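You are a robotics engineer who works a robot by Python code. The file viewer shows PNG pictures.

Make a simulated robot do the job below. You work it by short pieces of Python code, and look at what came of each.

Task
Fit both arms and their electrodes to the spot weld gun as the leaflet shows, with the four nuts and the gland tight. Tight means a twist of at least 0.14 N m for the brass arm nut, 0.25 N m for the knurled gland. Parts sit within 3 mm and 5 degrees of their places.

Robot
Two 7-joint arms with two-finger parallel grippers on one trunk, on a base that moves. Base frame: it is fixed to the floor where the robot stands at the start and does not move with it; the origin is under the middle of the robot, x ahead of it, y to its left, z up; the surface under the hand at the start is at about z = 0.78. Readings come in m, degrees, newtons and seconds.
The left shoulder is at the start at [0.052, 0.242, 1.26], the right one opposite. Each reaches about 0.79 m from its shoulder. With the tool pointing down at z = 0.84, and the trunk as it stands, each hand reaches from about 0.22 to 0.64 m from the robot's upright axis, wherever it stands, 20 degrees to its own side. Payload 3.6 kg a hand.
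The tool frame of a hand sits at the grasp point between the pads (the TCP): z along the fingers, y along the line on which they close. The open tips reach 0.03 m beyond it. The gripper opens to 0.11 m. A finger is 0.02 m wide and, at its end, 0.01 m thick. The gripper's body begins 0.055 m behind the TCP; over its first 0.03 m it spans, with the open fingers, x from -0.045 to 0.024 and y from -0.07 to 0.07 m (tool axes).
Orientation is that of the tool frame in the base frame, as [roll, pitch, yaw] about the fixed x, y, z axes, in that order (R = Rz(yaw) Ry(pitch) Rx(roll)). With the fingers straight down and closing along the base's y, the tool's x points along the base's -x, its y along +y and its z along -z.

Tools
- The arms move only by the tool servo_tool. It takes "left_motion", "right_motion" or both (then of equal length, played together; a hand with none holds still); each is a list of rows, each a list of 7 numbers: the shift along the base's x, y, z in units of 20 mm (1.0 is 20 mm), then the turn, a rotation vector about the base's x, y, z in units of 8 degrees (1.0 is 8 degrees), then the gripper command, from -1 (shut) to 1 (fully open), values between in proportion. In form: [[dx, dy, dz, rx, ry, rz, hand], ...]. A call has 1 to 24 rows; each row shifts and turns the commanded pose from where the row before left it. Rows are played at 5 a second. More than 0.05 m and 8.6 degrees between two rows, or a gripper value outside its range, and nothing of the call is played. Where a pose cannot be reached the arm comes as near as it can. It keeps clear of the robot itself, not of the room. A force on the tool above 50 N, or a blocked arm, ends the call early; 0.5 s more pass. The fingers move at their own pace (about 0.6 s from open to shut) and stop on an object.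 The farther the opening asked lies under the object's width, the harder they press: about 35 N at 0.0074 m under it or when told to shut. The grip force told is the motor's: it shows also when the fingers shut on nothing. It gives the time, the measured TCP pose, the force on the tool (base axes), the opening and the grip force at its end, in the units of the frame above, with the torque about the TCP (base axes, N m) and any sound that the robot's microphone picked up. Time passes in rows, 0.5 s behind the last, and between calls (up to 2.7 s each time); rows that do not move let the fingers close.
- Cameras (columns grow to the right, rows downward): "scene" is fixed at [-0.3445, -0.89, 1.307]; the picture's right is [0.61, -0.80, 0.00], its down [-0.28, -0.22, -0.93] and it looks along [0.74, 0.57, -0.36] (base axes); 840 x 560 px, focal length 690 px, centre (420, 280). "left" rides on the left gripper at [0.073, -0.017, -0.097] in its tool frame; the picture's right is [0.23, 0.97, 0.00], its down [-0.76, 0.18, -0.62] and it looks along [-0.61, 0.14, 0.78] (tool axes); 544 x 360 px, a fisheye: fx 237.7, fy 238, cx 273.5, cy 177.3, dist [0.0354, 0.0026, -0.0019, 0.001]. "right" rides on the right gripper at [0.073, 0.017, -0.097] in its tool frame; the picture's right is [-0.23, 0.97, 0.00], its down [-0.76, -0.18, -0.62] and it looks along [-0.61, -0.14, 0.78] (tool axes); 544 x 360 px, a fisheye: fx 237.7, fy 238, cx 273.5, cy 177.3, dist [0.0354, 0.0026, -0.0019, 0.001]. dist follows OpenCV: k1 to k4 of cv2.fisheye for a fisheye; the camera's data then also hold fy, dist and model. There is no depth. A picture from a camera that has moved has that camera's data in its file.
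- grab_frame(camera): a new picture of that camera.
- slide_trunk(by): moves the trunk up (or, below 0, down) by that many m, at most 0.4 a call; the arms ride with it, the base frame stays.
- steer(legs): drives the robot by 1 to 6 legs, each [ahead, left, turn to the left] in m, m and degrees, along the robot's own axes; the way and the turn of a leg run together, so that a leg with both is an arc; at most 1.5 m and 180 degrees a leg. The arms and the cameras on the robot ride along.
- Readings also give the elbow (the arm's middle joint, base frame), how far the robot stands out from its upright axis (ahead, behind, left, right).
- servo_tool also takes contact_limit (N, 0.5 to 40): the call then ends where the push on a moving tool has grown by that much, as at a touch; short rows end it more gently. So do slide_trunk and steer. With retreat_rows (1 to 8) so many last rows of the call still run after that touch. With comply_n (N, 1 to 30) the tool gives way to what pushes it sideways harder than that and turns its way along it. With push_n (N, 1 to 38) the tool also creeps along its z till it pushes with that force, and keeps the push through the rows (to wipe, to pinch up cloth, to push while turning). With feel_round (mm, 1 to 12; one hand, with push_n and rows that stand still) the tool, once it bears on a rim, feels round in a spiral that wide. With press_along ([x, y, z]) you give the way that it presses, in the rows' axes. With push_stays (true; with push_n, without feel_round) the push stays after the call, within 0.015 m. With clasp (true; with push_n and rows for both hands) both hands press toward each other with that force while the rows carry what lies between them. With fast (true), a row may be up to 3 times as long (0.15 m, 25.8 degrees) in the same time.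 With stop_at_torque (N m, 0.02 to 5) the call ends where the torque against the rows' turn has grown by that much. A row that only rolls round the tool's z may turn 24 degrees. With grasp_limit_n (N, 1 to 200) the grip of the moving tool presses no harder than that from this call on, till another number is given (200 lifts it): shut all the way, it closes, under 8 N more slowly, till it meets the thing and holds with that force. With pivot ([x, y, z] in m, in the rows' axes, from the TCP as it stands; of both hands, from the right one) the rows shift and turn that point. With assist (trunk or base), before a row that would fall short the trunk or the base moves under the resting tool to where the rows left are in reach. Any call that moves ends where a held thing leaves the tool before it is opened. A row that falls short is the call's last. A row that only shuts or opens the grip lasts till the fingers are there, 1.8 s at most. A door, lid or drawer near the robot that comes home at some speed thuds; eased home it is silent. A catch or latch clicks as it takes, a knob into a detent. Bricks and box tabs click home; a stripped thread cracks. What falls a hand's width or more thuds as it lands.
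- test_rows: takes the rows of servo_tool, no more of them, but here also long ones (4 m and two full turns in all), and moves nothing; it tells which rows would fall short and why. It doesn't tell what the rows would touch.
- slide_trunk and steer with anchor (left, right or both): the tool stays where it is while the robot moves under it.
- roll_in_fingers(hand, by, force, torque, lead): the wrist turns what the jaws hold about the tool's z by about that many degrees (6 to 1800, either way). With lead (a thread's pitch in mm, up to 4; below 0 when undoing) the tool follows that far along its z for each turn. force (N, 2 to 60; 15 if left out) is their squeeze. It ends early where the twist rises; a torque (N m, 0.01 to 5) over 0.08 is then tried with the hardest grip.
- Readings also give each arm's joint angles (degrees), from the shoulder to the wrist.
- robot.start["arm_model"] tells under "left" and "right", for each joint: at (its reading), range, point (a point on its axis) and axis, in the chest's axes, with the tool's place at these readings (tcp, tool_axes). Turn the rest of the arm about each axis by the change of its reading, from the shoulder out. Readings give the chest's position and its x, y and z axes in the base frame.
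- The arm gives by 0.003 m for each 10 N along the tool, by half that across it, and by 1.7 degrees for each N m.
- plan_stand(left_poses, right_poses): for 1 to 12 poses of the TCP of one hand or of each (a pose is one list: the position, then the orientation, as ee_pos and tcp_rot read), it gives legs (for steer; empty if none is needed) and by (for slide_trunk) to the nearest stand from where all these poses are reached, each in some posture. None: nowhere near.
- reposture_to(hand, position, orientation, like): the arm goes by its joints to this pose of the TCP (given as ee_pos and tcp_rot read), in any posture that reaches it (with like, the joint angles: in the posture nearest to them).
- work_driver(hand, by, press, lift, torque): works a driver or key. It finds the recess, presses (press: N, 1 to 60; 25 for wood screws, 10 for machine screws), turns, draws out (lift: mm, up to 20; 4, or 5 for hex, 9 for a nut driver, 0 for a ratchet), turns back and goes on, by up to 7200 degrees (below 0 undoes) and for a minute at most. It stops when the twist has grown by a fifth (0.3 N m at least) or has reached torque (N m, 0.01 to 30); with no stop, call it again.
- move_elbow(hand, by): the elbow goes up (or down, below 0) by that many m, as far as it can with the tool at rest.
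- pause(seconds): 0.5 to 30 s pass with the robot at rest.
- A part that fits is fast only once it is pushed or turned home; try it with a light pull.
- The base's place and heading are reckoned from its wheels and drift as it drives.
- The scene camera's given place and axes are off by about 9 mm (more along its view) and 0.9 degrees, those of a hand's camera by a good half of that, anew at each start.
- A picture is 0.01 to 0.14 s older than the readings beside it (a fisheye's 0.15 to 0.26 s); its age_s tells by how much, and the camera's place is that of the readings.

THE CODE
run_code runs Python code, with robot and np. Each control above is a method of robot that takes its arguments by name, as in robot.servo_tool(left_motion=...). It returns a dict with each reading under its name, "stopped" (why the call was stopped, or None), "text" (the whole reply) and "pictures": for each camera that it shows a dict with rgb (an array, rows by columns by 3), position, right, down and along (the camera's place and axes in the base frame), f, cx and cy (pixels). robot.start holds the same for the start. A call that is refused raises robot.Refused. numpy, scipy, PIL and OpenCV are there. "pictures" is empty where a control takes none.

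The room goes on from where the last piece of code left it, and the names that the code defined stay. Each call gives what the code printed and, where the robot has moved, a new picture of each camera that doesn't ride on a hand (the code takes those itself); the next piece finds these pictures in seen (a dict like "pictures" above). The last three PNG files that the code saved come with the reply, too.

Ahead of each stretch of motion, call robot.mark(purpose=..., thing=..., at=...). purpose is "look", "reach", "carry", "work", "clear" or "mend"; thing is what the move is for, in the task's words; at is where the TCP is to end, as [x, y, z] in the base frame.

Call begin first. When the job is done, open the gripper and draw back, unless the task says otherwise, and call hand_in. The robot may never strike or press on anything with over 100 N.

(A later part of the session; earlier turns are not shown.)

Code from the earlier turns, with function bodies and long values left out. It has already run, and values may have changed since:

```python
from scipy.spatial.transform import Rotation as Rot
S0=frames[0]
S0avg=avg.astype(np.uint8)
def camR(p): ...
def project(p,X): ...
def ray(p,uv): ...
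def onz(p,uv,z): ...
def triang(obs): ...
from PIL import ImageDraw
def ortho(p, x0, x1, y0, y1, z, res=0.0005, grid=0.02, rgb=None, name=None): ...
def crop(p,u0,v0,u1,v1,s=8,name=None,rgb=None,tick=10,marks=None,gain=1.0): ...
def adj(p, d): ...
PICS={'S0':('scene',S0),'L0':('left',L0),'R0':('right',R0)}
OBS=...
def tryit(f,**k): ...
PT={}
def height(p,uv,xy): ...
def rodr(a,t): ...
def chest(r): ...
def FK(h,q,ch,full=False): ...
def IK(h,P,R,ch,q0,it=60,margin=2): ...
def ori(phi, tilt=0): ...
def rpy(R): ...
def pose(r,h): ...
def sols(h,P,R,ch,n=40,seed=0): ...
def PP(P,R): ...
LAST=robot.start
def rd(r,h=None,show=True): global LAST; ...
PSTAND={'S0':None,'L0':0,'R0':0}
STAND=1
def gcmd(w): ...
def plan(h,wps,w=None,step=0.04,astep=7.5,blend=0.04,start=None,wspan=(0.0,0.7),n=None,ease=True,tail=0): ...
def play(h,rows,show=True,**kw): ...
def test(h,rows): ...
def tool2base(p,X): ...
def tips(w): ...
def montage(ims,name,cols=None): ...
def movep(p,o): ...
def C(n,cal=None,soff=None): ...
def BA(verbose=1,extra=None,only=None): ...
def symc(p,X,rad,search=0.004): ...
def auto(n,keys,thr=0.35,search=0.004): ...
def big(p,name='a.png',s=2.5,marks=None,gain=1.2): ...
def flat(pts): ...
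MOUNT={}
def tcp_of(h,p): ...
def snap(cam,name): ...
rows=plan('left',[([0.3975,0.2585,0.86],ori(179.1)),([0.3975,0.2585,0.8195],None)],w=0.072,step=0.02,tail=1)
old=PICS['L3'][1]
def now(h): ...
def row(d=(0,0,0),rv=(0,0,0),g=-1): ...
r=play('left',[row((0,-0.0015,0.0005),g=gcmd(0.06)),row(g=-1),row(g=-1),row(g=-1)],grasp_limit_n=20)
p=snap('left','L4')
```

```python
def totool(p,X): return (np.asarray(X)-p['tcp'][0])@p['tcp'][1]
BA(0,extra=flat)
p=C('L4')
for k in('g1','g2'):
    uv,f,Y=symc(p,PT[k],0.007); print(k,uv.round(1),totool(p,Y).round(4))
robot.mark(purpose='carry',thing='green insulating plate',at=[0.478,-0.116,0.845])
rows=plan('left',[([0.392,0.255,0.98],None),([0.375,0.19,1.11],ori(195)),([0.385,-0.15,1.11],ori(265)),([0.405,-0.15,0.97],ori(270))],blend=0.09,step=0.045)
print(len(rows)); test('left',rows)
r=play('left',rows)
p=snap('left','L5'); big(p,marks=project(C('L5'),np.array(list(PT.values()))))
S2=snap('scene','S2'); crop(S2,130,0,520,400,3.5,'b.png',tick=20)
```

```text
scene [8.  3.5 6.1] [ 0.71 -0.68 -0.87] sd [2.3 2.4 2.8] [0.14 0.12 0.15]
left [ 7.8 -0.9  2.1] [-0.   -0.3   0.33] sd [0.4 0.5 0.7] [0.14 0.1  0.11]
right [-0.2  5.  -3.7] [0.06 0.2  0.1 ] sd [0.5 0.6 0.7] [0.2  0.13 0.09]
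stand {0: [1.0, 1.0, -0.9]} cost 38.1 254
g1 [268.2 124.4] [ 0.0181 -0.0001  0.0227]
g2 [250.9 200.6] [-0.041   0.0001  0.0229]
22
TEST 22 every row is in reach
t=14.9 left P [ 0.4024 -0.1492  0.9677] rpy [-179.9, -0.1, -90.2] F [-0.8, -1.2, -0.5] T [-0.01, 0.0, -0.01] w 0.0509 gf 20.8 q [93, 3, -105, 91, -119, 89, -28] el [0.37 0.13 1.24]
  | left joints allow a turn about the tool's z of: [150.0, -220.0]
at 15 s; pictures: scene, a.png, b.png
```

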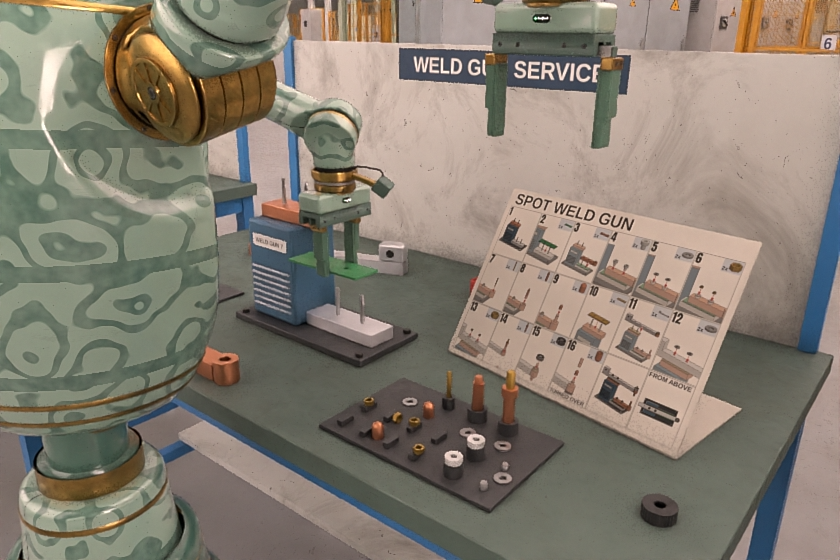

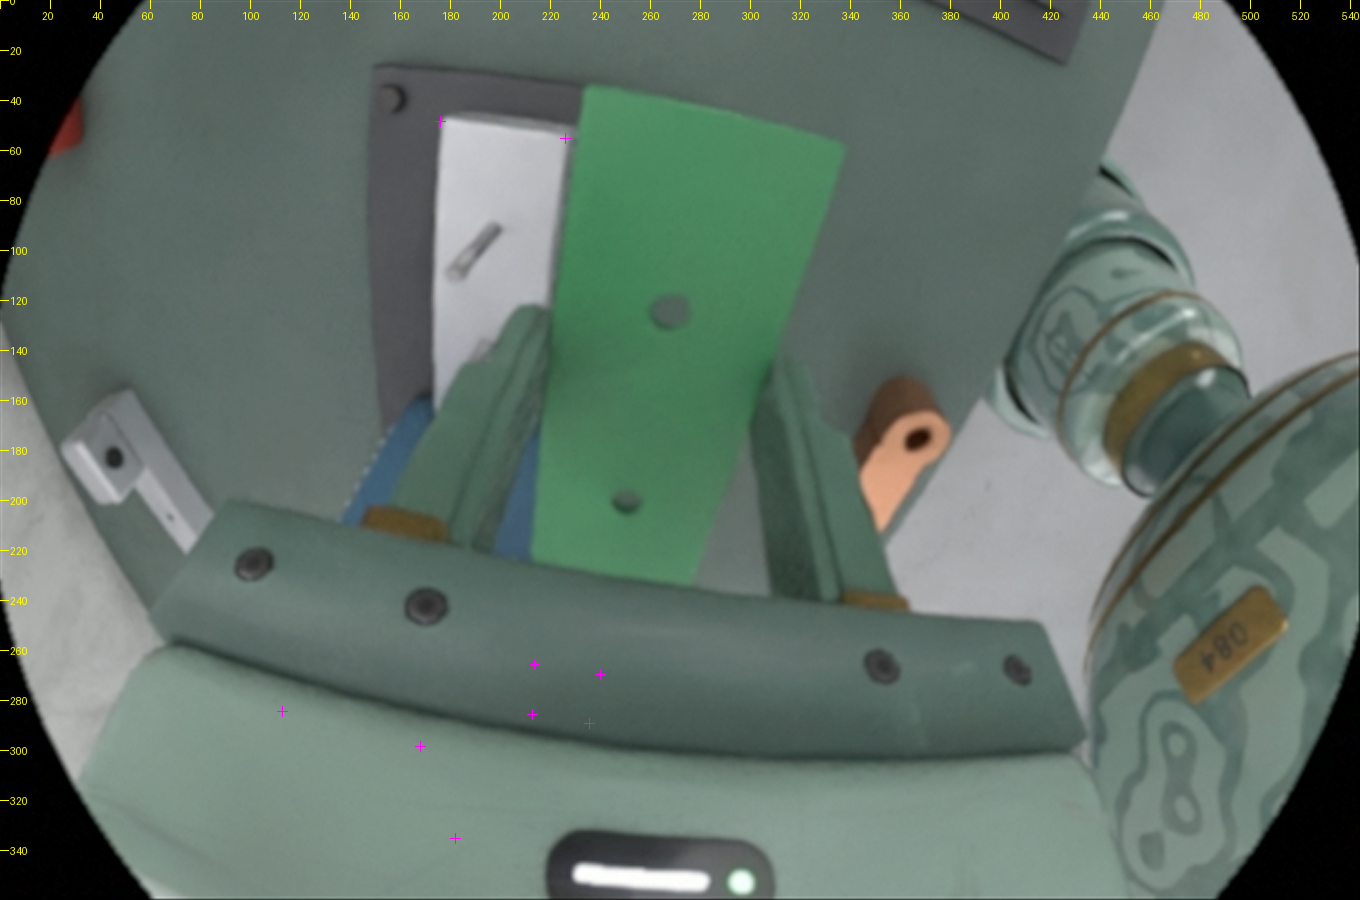

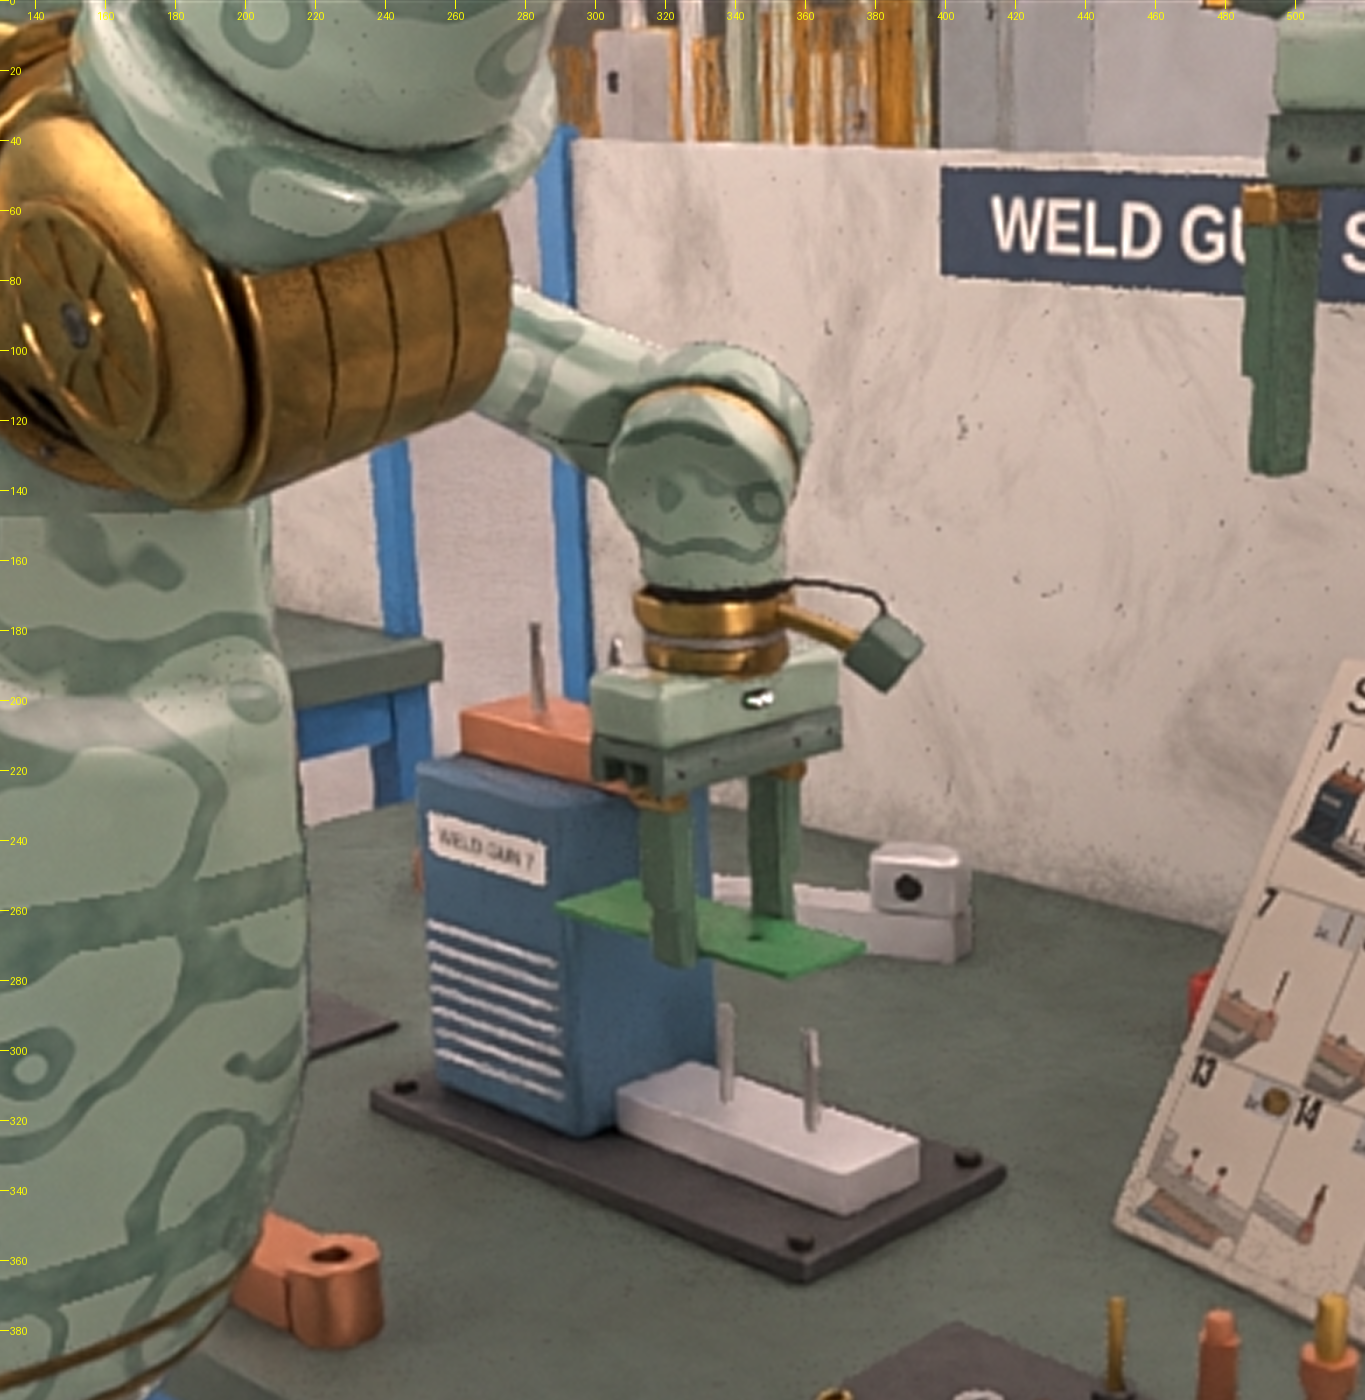

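```python
a=crop(PICS['L5'][1],160,35,240,170,8,tick=5)
b=crop(S0,325,280,400,345,12,rgb=S0avg,tick=5)
montage([a,b],'a.png')
a=crop(PICS['L1'][1],245,55,325,105,14,tick=5)
b=crop(PICS['L1'][1],320,100,405,160,12,tick=5)
montage([a,b],'b.png',1)
```

```text
at 15 s; pictures: a.png, b.png
```

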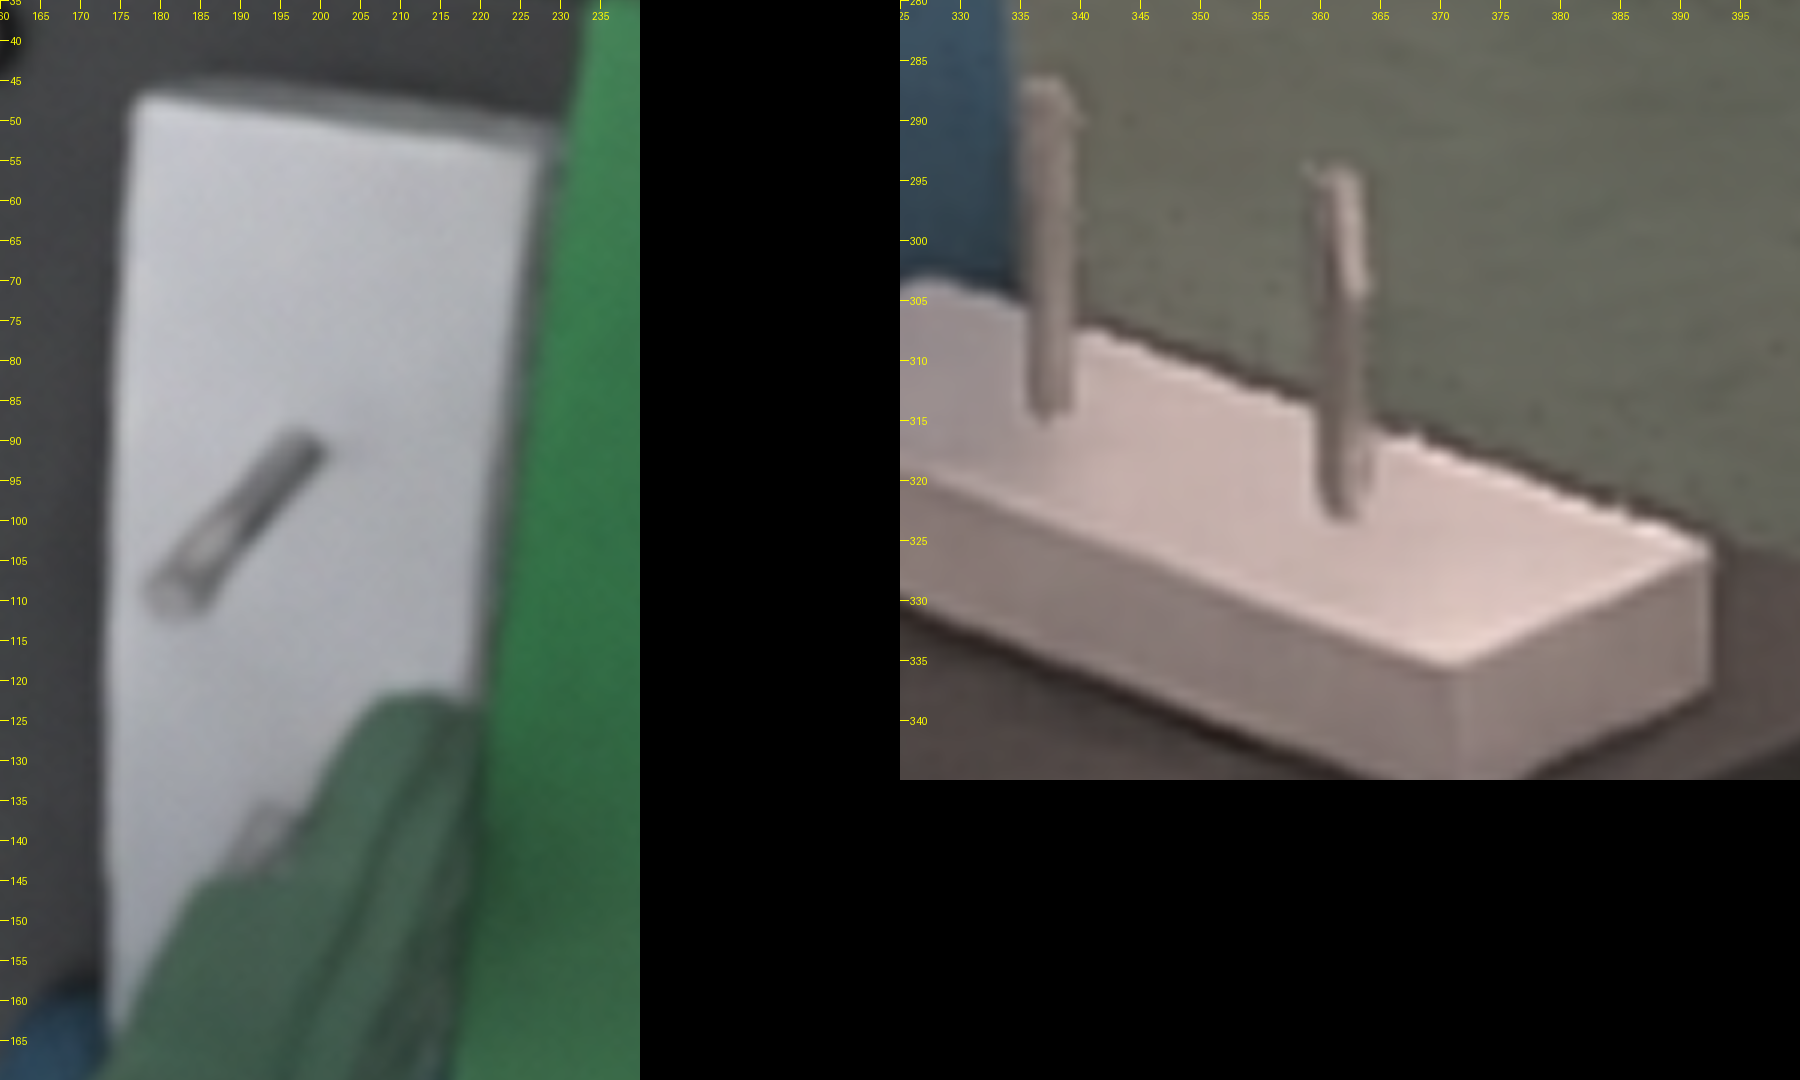

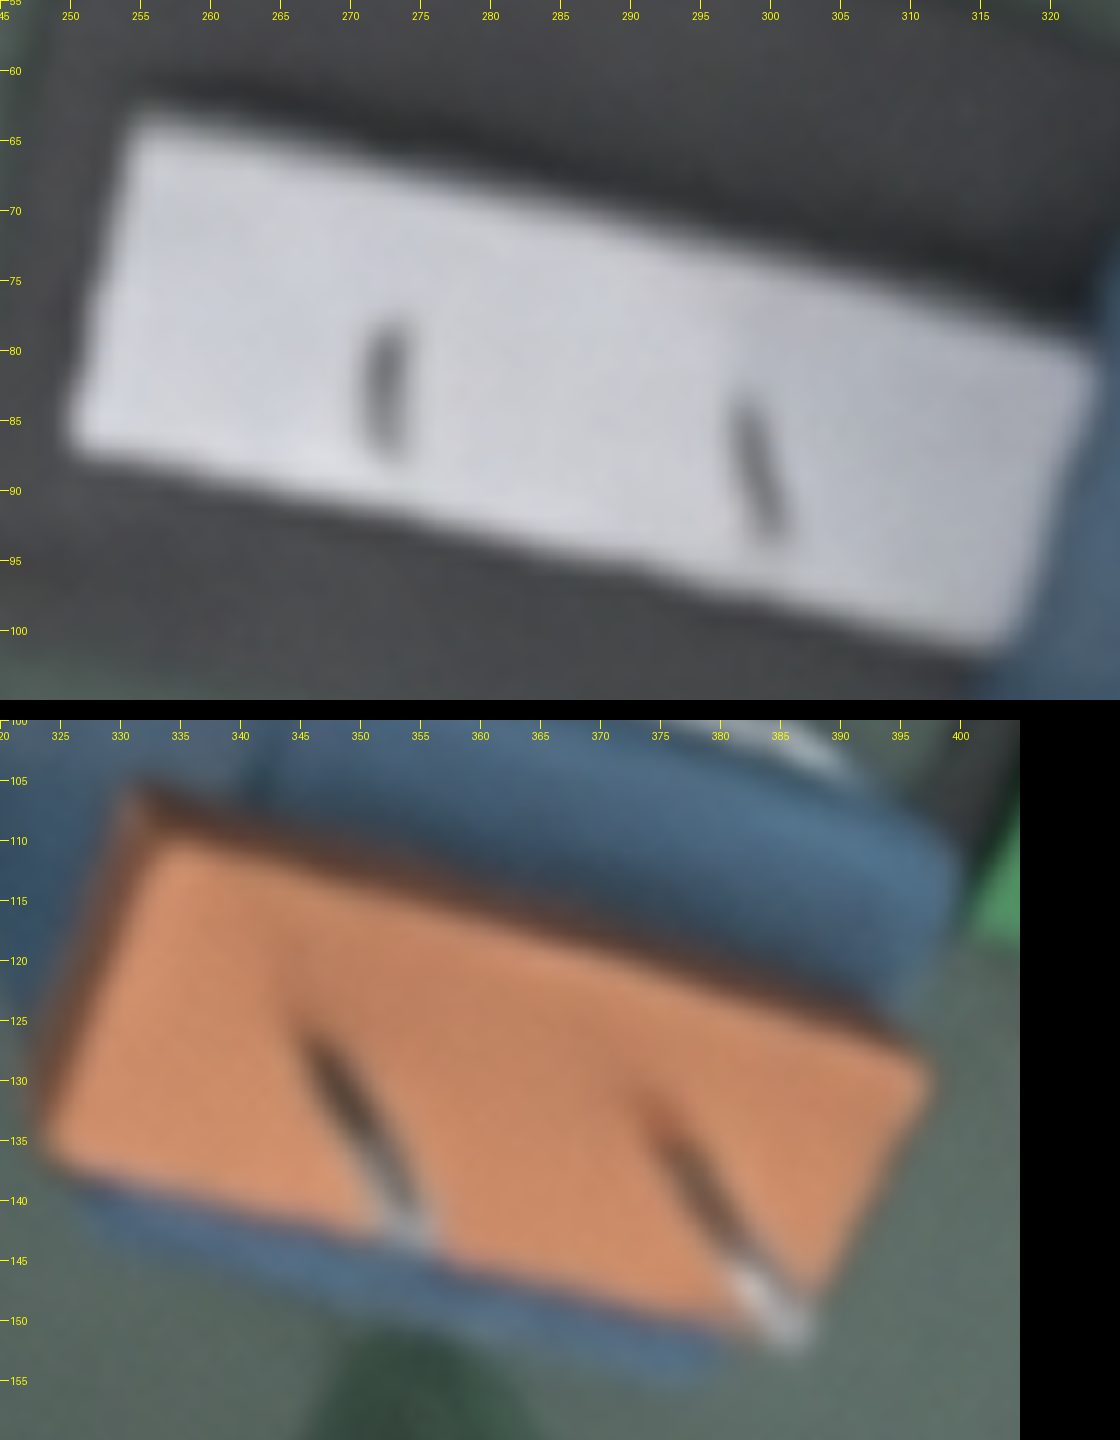

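```python
OBS['wh_c'].update(L5=(176.6,46.7),L1=(249.7,87.3)); OBS['wh_a'].update(L5=(227.4,54.3),L1=(254.5,63.6))
OBS['s2b']={'L5':(197.6,92),'S0':(361.8,322.3),'L1':(272.9,78.7)}
OBS['s2']={'L5':(182,108.6),'S0':(361.2,294.5),'L1':(272.6,87.0)}
OBS['s1b']={'L5':(193.6,138.3),'S0':(337.5,313.9),'L1':(298,84.5)}
OBS['s1']={'S0':(337,287),'L1':(300.1,93)}
OBS['u2']={'S0':(306,182.8),'L1':(353.8,141.9),'L0':(288.2,126.3)}
OBS['u1']={'S0':(282.6,178.3),'L1':(385.5,150.4),'L0':(326.3,135.5)}
OBS['cu_a']['L1']=(333.5,110.3); OBS['cu_b']['L1']=(398,129); OBS['cu_c']['L1']=(323.5,136.5)
def flat2(pts):
    r=flat(pts)
    for k in('s1','s2'): r+=list((pts[k]-pts[k+'b'])[:2]/0.0001)+[(pts[k+'b'][2]-pts['wh_a'][2])/0.0002]
    r+=[(pts['s1'][2]-pts['s2'][2])/0.0001,(pts['u1'][2]-pts['u2'][2])/0.0001]
    r+=[(np.linalg.norm(pts['g1']-pts['g2'])-np.linalg.norm(pts[a]-pts[b]))/0.0002 for a,b in(('s1','s2'),('u1','u2'))]
    r+=[(np.linalg.norm(pts['g1']-pts['g2'])-0.06)/0.0002]
    return r
BA(1,extra=flat2,only=['g1','g2','y1','y2','wA','wh_a','wh_c','cu_a','cu_b','cu_c','s1','s2','s1b','s2b','u1','u2'])
p=C('L5'); print(p['tcp'][0],rpy(p['tcp'][1]))
HT=[]
for x in(0.0181,-0.041):
    uv,f,Y=symc(p,tool2base(p,[x,0,0.0228]),0.007); print(uv.round(1),totool(p,Y).round(4)); HT.append(totool(p,Y))
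ortho(p,0.43,0.53,-0.19,-0.03,PT['s2b'][2],res=0.0002,grid=0.01,name='a.png')
```

```text
cu_a [ 0.4545 -0.0339  0.9959] S0(-1.0,0.3) L0(-0.0,0.4) R0(0.3,0.3) L1(-0.7,-0.2)
cu_b [0.4552 0.0955 0.9958] S0(-0.6,-0.6) L0(-0.2,-0.5) R0(-0.1,0.2) L1(-0.3,0.5)
cu_c [ 0.5046 -0.0334  0.9959] S0(0.2,0.4) L0(0.3,0.0) R0(0.2,-0.0) L1(-0.3,-0.1)
wh_a [ 0.4492 -0.1765  0.8128] S0(-0.2,-0.1) L0(-0.2,-0.0) R0(0.0,-0.0) L1(0.0,-0.0) L5(-0.1,-0.0)
wh_c [ 0.5047 -0.1774  0.8127] S0(0.5,-0.5) L0(-0.4,-0.1) R0(0.4,-0.1) L1(-0.0,-0.8) L5(-0.1,0.2)
g1 [0.3816 0.257  0.7954] S0(0.2,0.1) L0(0.2,-0.2) R0(-0.1,0.0) L1(0.3,0.1) L2(0.1,0.0) L3(-0.1,-0.0)
g2 [0.4416 0.2562 0.7954] S0(0.7,-0.5) L0(-0.1,-0.1) R0(-0.3,-0.0) L1(0.1,-0.1) L2(0.4,-0.4) L3(-0.1,0.1)
y2 [0.4417 0.3632 0.797 ] S0(-0.5,0.1) L0(-0.2,0.1) L1(0.4,0.1) L2(-0.0,0.1) L3(-0.2,0.2)
wA [ 0.3596 -0.3337  0.7838] S0(0.2,0.0) L0(0.2,0.1) R0(-0.0,-0.1) L1(0.3,0.0) R1(-0.1,-0.1)
y1 [0.3818 0.364  0.7971] L0(-0.1,-0.0) L1(0.4,0.3) L2(0.1,0.2) L3(-0.1,-0.5)
s2b [ 0.477  -0.1296  0.8129] S0(-0.1,0.5) L1(-0.4,0.7) L5(-0.2,-0.0)
s2 [ 0.477  -0.1296  0.8652] S0(0.0,0.6) L1(-0.3,-1.1) L5(-0.2,1.6)
s1b [ 0.4783 -0.0696  0.8129] S0(0.2,0.1) L1(-0.0,1.2) L5(0.3,-0.6)
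s1 [ 0.4783 -0.0696  0.8652] S0(-0.1,-0.0) L1(0.0,-0.3)
u2 [ 0.479  -0.0003  1.0429] S0(-0.2,0.1) L0(-0.2,0.1) L1(-0.1,-0.1)
u1 [0.4794 0.0597 1.0429] S0(0.5,-0.1) L0(0.6,-0.0) L1(0.0,-0.1)
scene [5.5 3.6 5. ] [ 0.7  -0.54 -0.99] sd [2.2 2.  2.5] [0.12 0.11 0.11]
left [ 7.7 -0.9  2.8] [ 0.02 -0.43  0.3 ] sd [0.4 0.4 0.6] [0.11 0.09 0.1 ]
right [ 0.1  5.  -4.1] [0.01 0.08 0.08] sd [0.5 0.5 0.7] [0.15 0.13 0.09]
stand {0: [0.7, 1.9, -0.9]} cost 71.2 319
[ 0.40099486 -0.15159606  0.968651  ] [-179.99862817   -0.03799339  -90.22875527]
[266.8 125.3] [ 0.0171 -0.001   0.0228]
[250.3 202.6] [-0.0429 -0.0004  0.0228]
at 15 s; pictures: a.png
```

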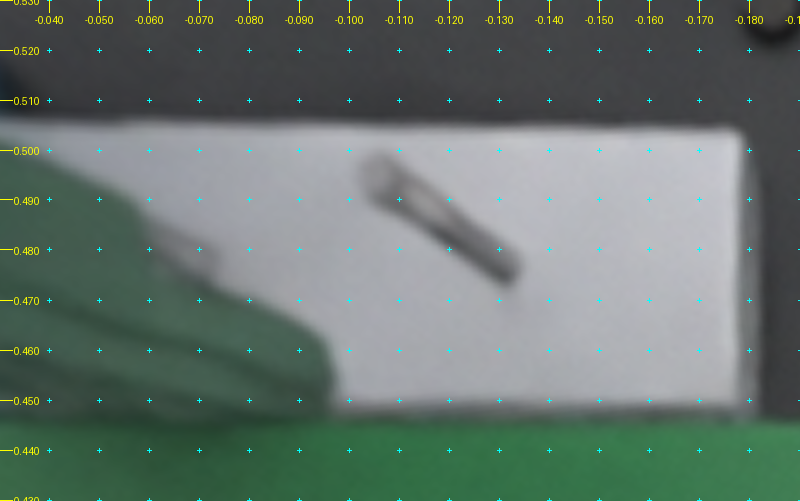

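```python
def go(h,wps,show=True,kw={},**k):
    rows=plan(h,wps,start=now(h),**k); return play(h,rows,show,**kw)
GPHI=269.4
r=go('left',[([0.4775,-0.125,0.935],ori(GPHI)),([0.4775,-0.1127,0.895],None)],step=0.02,blend=0.02,tail=1)
p=snap('left','L6'); p=C('L6'); print(p['tcp'][0].round(4),rpy(p['tcp'][1]).round(2))
S3=snap('scene','S3')
m=project(p,np.array([PT['s1'],PT['s2']])); print(m)
a=crop(p,225,100,305,225,8,tick=5,marks=m,gain=1.4); b=crop(S3,290,200,410,325,8,tick=10)
montage([a,b],'a.png')
```

```text
t=17.7 left P [ 0.478  -0.1114  0.8953] rpy [-179.9, -0.1, -90.2] F [0.1, 0.3, -1.3] T [-0.03, 0.0, -0.01] w 0.0509 gf 19.9 q [85, 4, -109, 71, -117, 81, -43] el [0.36 0.13 1.19]
  | left joints allow a turn about the tool's z of: [130.0, -230.0]
[ 0.4777 -0.1112  0.8949] [-179.95    0.    -90.23]
[[251.31704337 194.65881617]
 [270.47287935 118.61422497]]
at 18 s; pictures: scene, a.png
```

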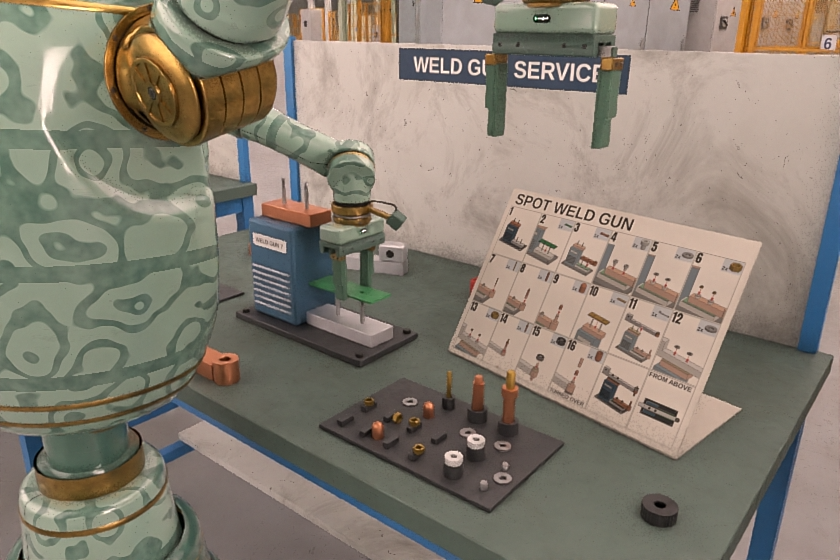

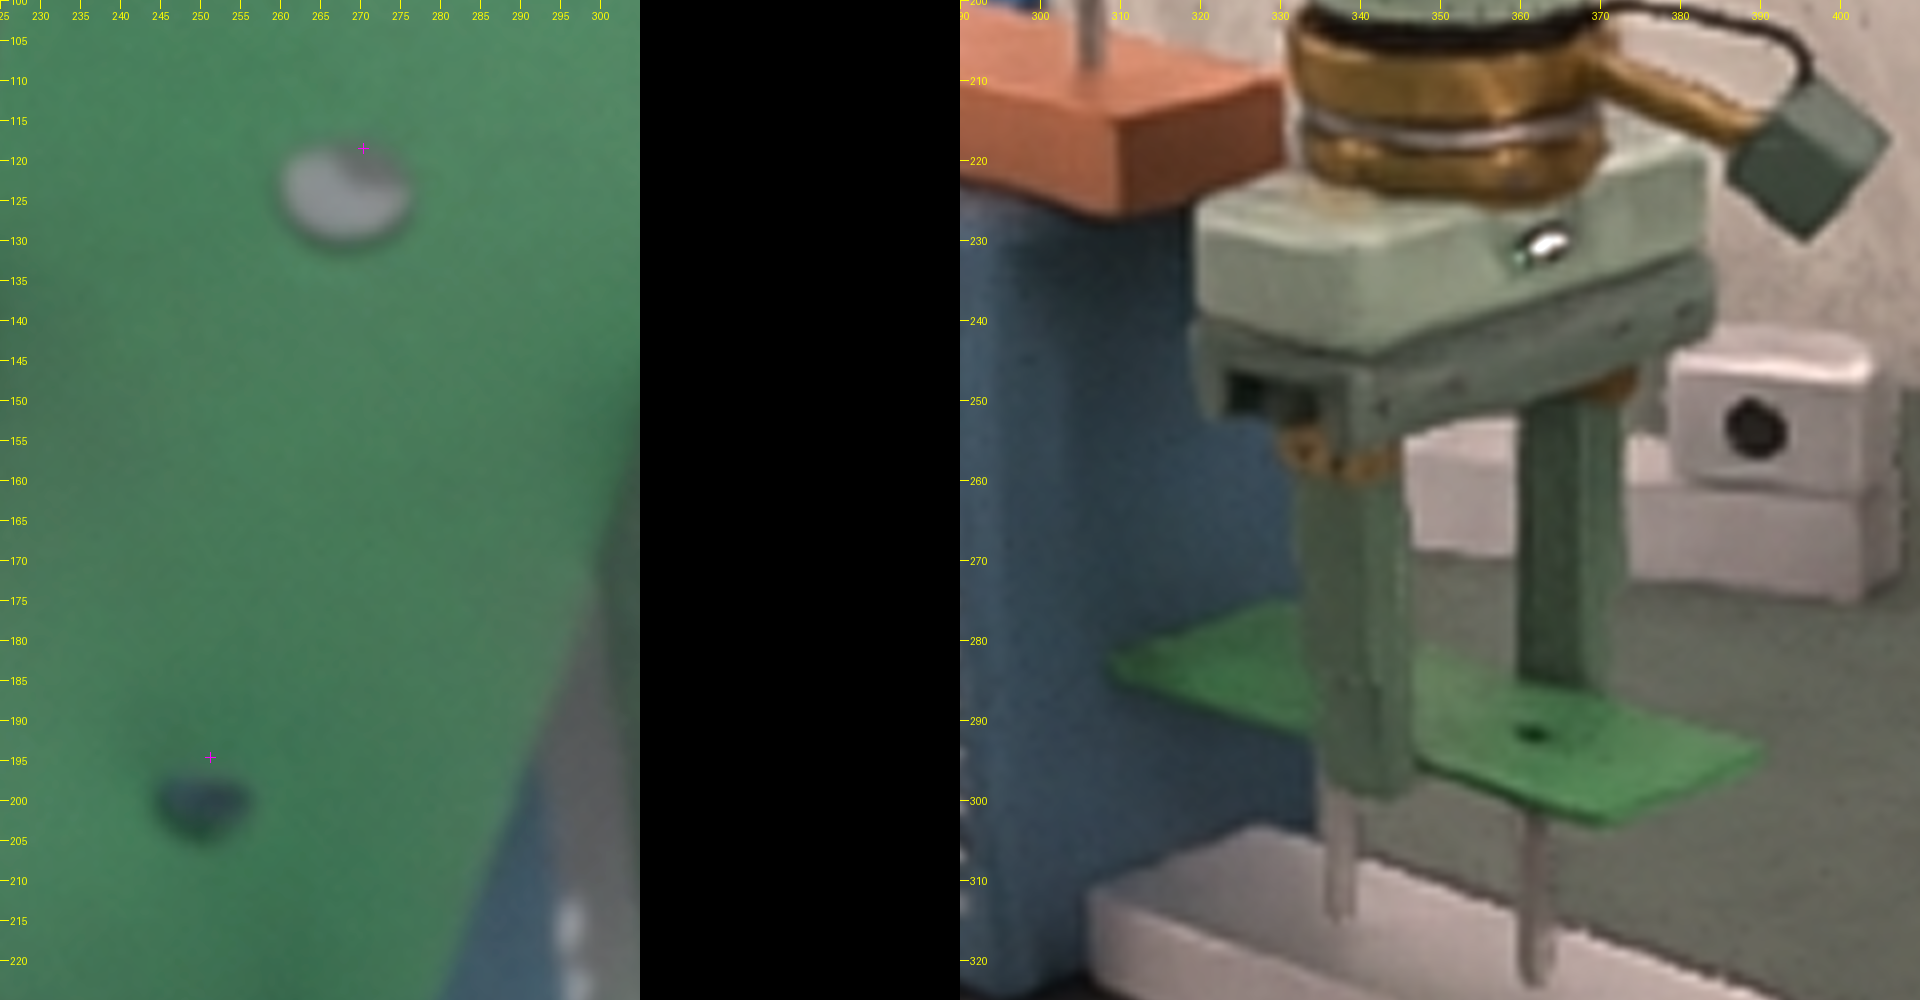

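```python
def circ(X,r,n=40,R=None):
    a=np.linspace(0,2*np.pi,n+1); c=np.stack([r*np.cos(a),r*np.sin(a),0*a],1)
    if R is not None: c=c@R.T
    return np.asarray(X)+c
def view(p,X,half=16,s=24,curves=(),gain=1.0,stretch=True,name=None):
    uv=project(p,X); u0,v0=int(uv[0])-half,int(uv[1])-half
    rgb=p['rgb']
    if stretch:
        c=rgb[max(v0,0):v0+2*half,max(u0,0):u0+2*half].astype(float); lo,hi=np.percentile(c,0.5),np.percentile(c,99.8)
        rgb=np.clip((rgb-lo)/(hi-lo+1e-6)*255,0,255).astype(np.uint8)
    im=crop(p,u0,v0,u0+2*half,v0+2*half,s,rgb=rgb,tick=5,gain=gain); d=ImageDraw.Draw(im)
    cols=[(255,0,255),(255,255,0),(0,255,255),(255,0,0),(0,255,0),(255,128,0)]
    for i,c in enumerate(curves):
        q=(project(p,c)-[u0,v0])*s; d.line([tuple(x) for x in q],fill=cols[i%6])
    if name: im.save(name)
    return im
def avgsnap(cam,name,n=4):
    ps=[snap(cam,name) for i in range(n)]; p=ps[-1]; p['rgb']=np.mean([q['rgb'].astype(float) for q in ps],0).round().astype(np.uint8); return p
avgsnap('left','L6'); p=C('L6')
H2=tool2base(p,[0.0176,-0.0003,0.0228]); H1=tool2base(p,[-0.042,0,0.0228])
a=view(p,H2,curves=[circ(H2,0.0045),circ(H2-[0,0,0.003],0.0045),circ([0.476,-0.1309,0.8652],0.004)])
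b=view(p,H1,curves=[circ(H1,0.0045),circ(H1-[0,0,0.003],0.0045),circ([0.4767,-0.0709,0.8652],0.004)])
montage([a,b],'a.png'); print(H1,H2)
```

```text
[ 0.47786638 -0.0692297   0.87208726] [ 0.47792603 -0.12883043  0.87208658]
at 18 s; pictures: a.png
```

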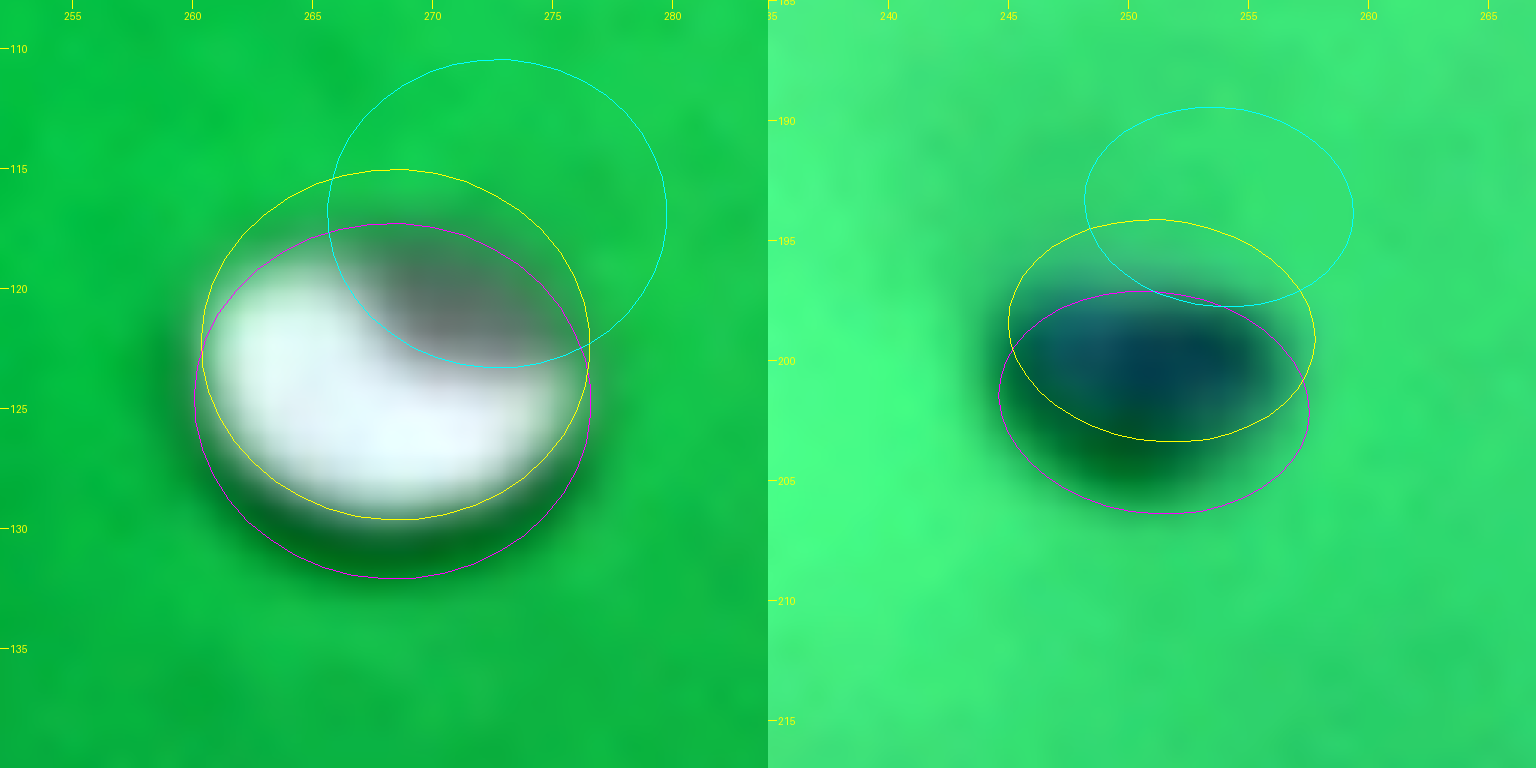

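```python
r=play('left',[row((-0.0023,-0.0018,-0.001),(0,0,-0.3)),row((0,0,-0.001)),row()],contact_limit=5)
avgsnap('left','L7'); p=C('L7'); print(p['tcp'][0].round(4),rpy(p['tcp'][1]).round(2))
H2=tool2base(p,[0.0175,-0.0005,0.0228]); H1=tool2base(p,[-0.0417,-0.0006,0.0228])
a=view(p,H2,curves=[circ(H2,0.0045),circ(H2-[0,0,0.003],0.0045),circ([0.4757,-0.1308,0.8652],0.004)])
b=view(p,H1,curves=[circ(H1,0.0045),circ(H1-[0,0,0.003],0.0045),circ([0.4764,-0.0708,0.8652],0.004)])
montage([a,b],'a.png'); print(H1,H2)
```

```text
t=18.5 left P [ 0.4761 -0.1131  0.8937] rpy [-179.9, 0.1, -90.7] F [-0.1, -0.6, -0.5] T [-0.02, -0.03, -0.01] w 0.0509 gf 20.6 q [85, 3, -109, 71, -117, 81, -44] el [0.36 0.13 1.19]
  | left joints allow a turn about the tool's z of: [130.0, -230.0]
[ 0.4755 -0.1146  0.8935] [-179.98    0.03  -90.66]
[ 0.47658142 -0.07285117  0.87075439] [ 0.47579789 -0.13204606  0.87072266]
at 19 s; pictures: scene, a.png
```

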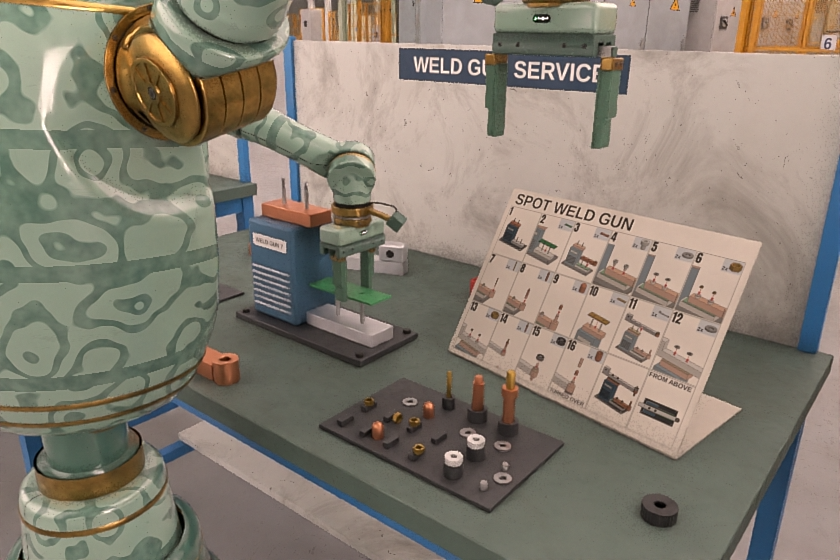

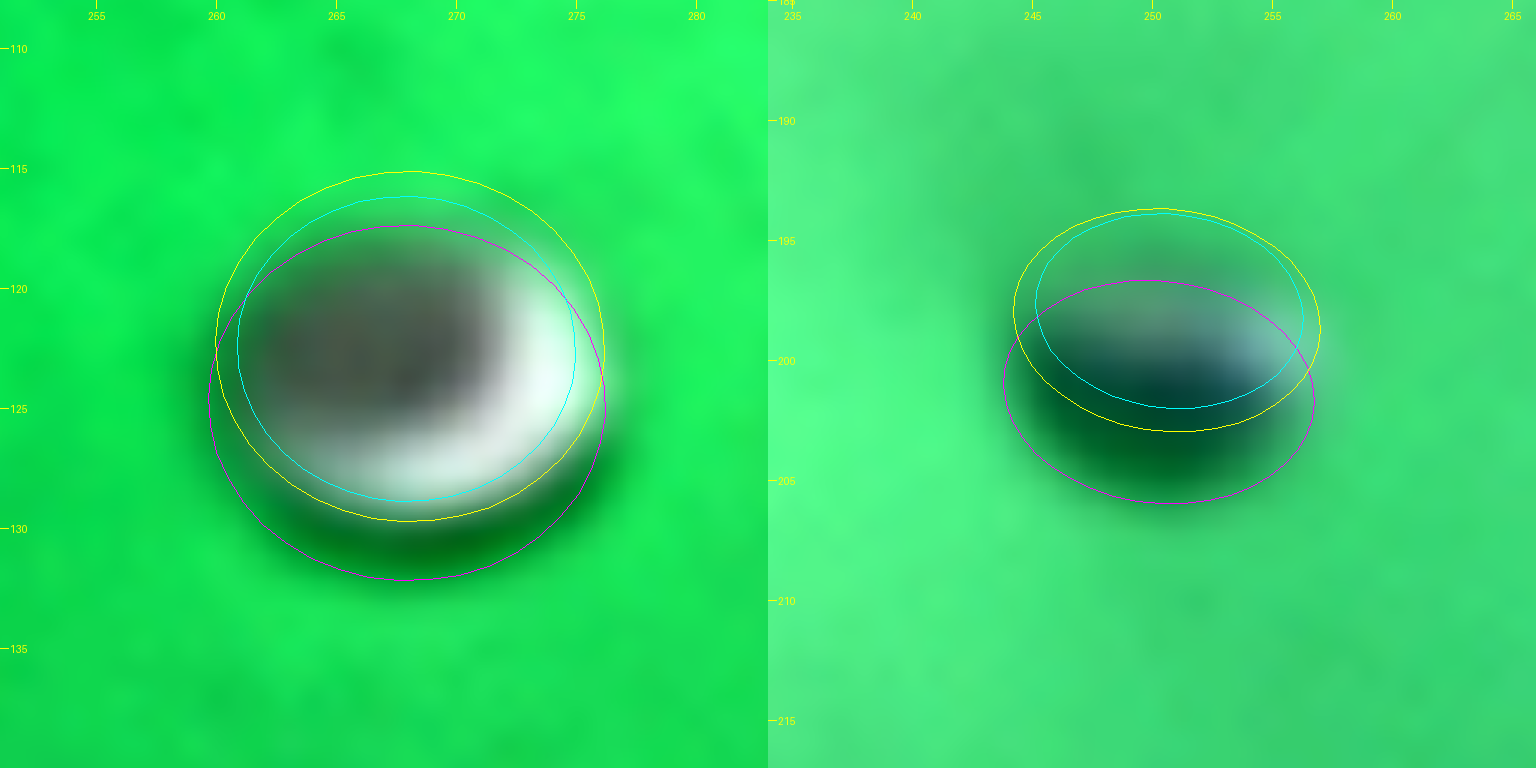

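```python
r=play('left',[row((0.001,0,0)),row((0,0,-0.002))]+[row((0,0,-0.002))]*4,contact_limit=4)
avgsnap('left','L8'); p=C('L8'); print(p['tcp'][0].round(4),rpy(p['tcp'][1]).round(2))
H2=tool2base(p,[0.0175,-0.0005,0.0228]); H1=tool2base(p,[-0.0417,-0.0006,0.0228])
a=view(p,H2,curves=[circ(H2,0.0045),circ(H2-[0,0,0.003],0.0045)])
b=view(p,H1,curves=[circ(H1,0.0045),circ(H1-[0,0,0.003],0.0045)])
montage([a,b],'a.png'); print(H1,H2)
```

```text
STOPPED: stopped in row 5 (left hand): the force on the tool changed by as much as was asked; the commanded pose now lies on the row's line, as far along as the tool got
t=20.1 left P [ 0.4793 -0.1129  0.8886] rpy [-179.9, 0.1, -90.7] F [0.6, 1.7, -0.2] T [0.01, -0.03, -0.01] w 0.0509 gf 21.0 q [84, 3, -109, 70, -117, 81, -44] el [0.36 0.13 1.19]
  | left joints allow a turn about the tool's z of: [130.0, -230.0]
  | stopped in row 5 (left hand): the force on the tool changed by as much as was asked; the commanded pose now lies on the row's line, as far along as the tool got
[ 0.4764 -0.1142  0.8898] [-179.9     0.01  -90.8 ]
[ 0.47761434 -0.07246261  0.86698897] [ 0.47669288 -0.13165552  0.86697906]
at 20 s; pictures: scene, a.png
```

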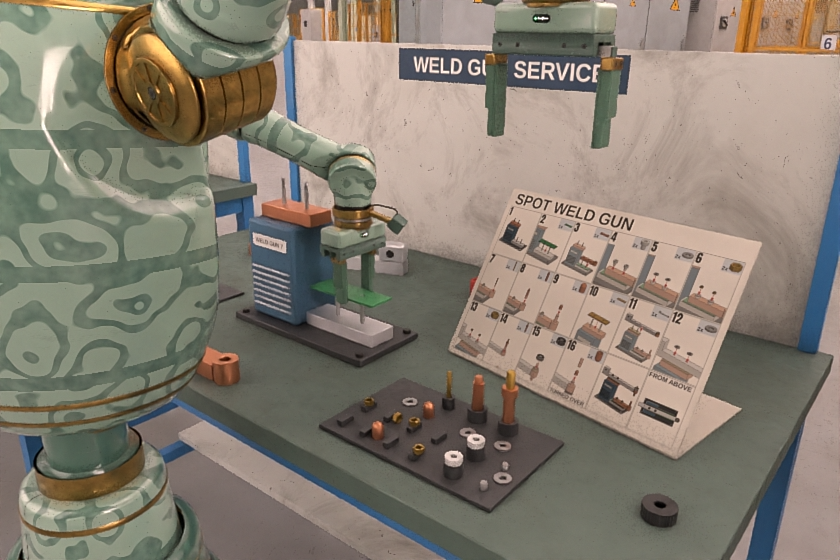

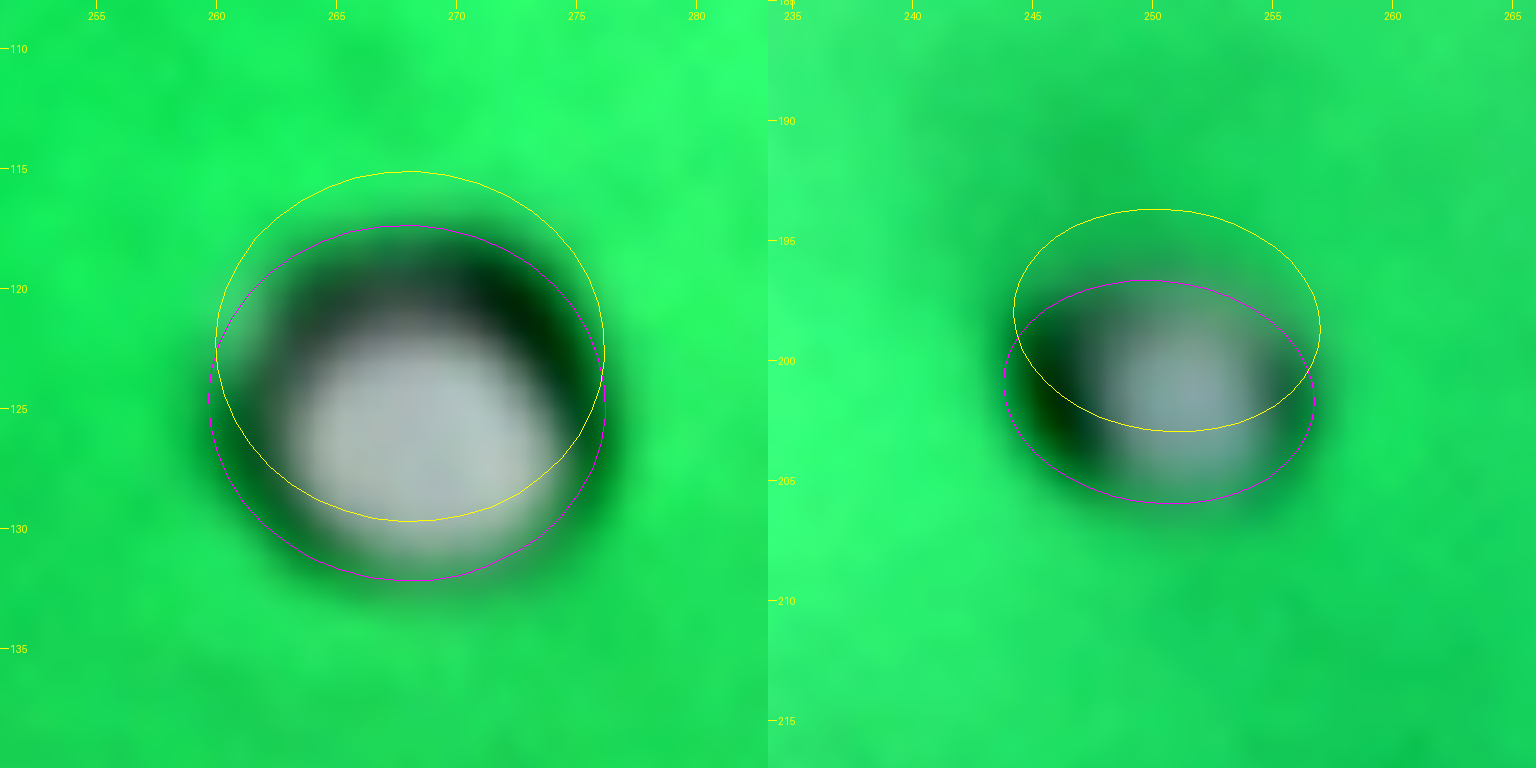

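```python
r=play('left',[row((0,0.0003,-0.004))]+[row((0,0,-0.005))]*7+[row((0,0,-0.002))]*6,contact_limit=9)
print(now('left')[0].round(4))
p=snap('left','L9'); big(p)
```

```text
STOPPED: stopped in row 14 (left hand): the force on the tool changed by as much as was asked; the commanded pose now lies on the row's line, as far along as the tool got
t=23.3 left P [ 0.4786 -0.1126  0.8453] rpy [-180.0, 0.0, -90.7] F [0.7, 0.5, 1.0] T [-0.04, 0.06, 0.0] w 0.0509 gf 20.7 q [79, 1, -110, 63, -118, 76, -45] el [0.35 0.12 1.16]
  | left joints allow a turn about the tool's z of: [130.0, -230.0]
  | stopped in row 14 (left hand): the force on the tool changed by as much as was asked; the commanded pose now lies on the row's line, as far along as the tool got
[ 0.4778 -0.1122  0.8454]
at 23 s; pictures: scene, a.png
```

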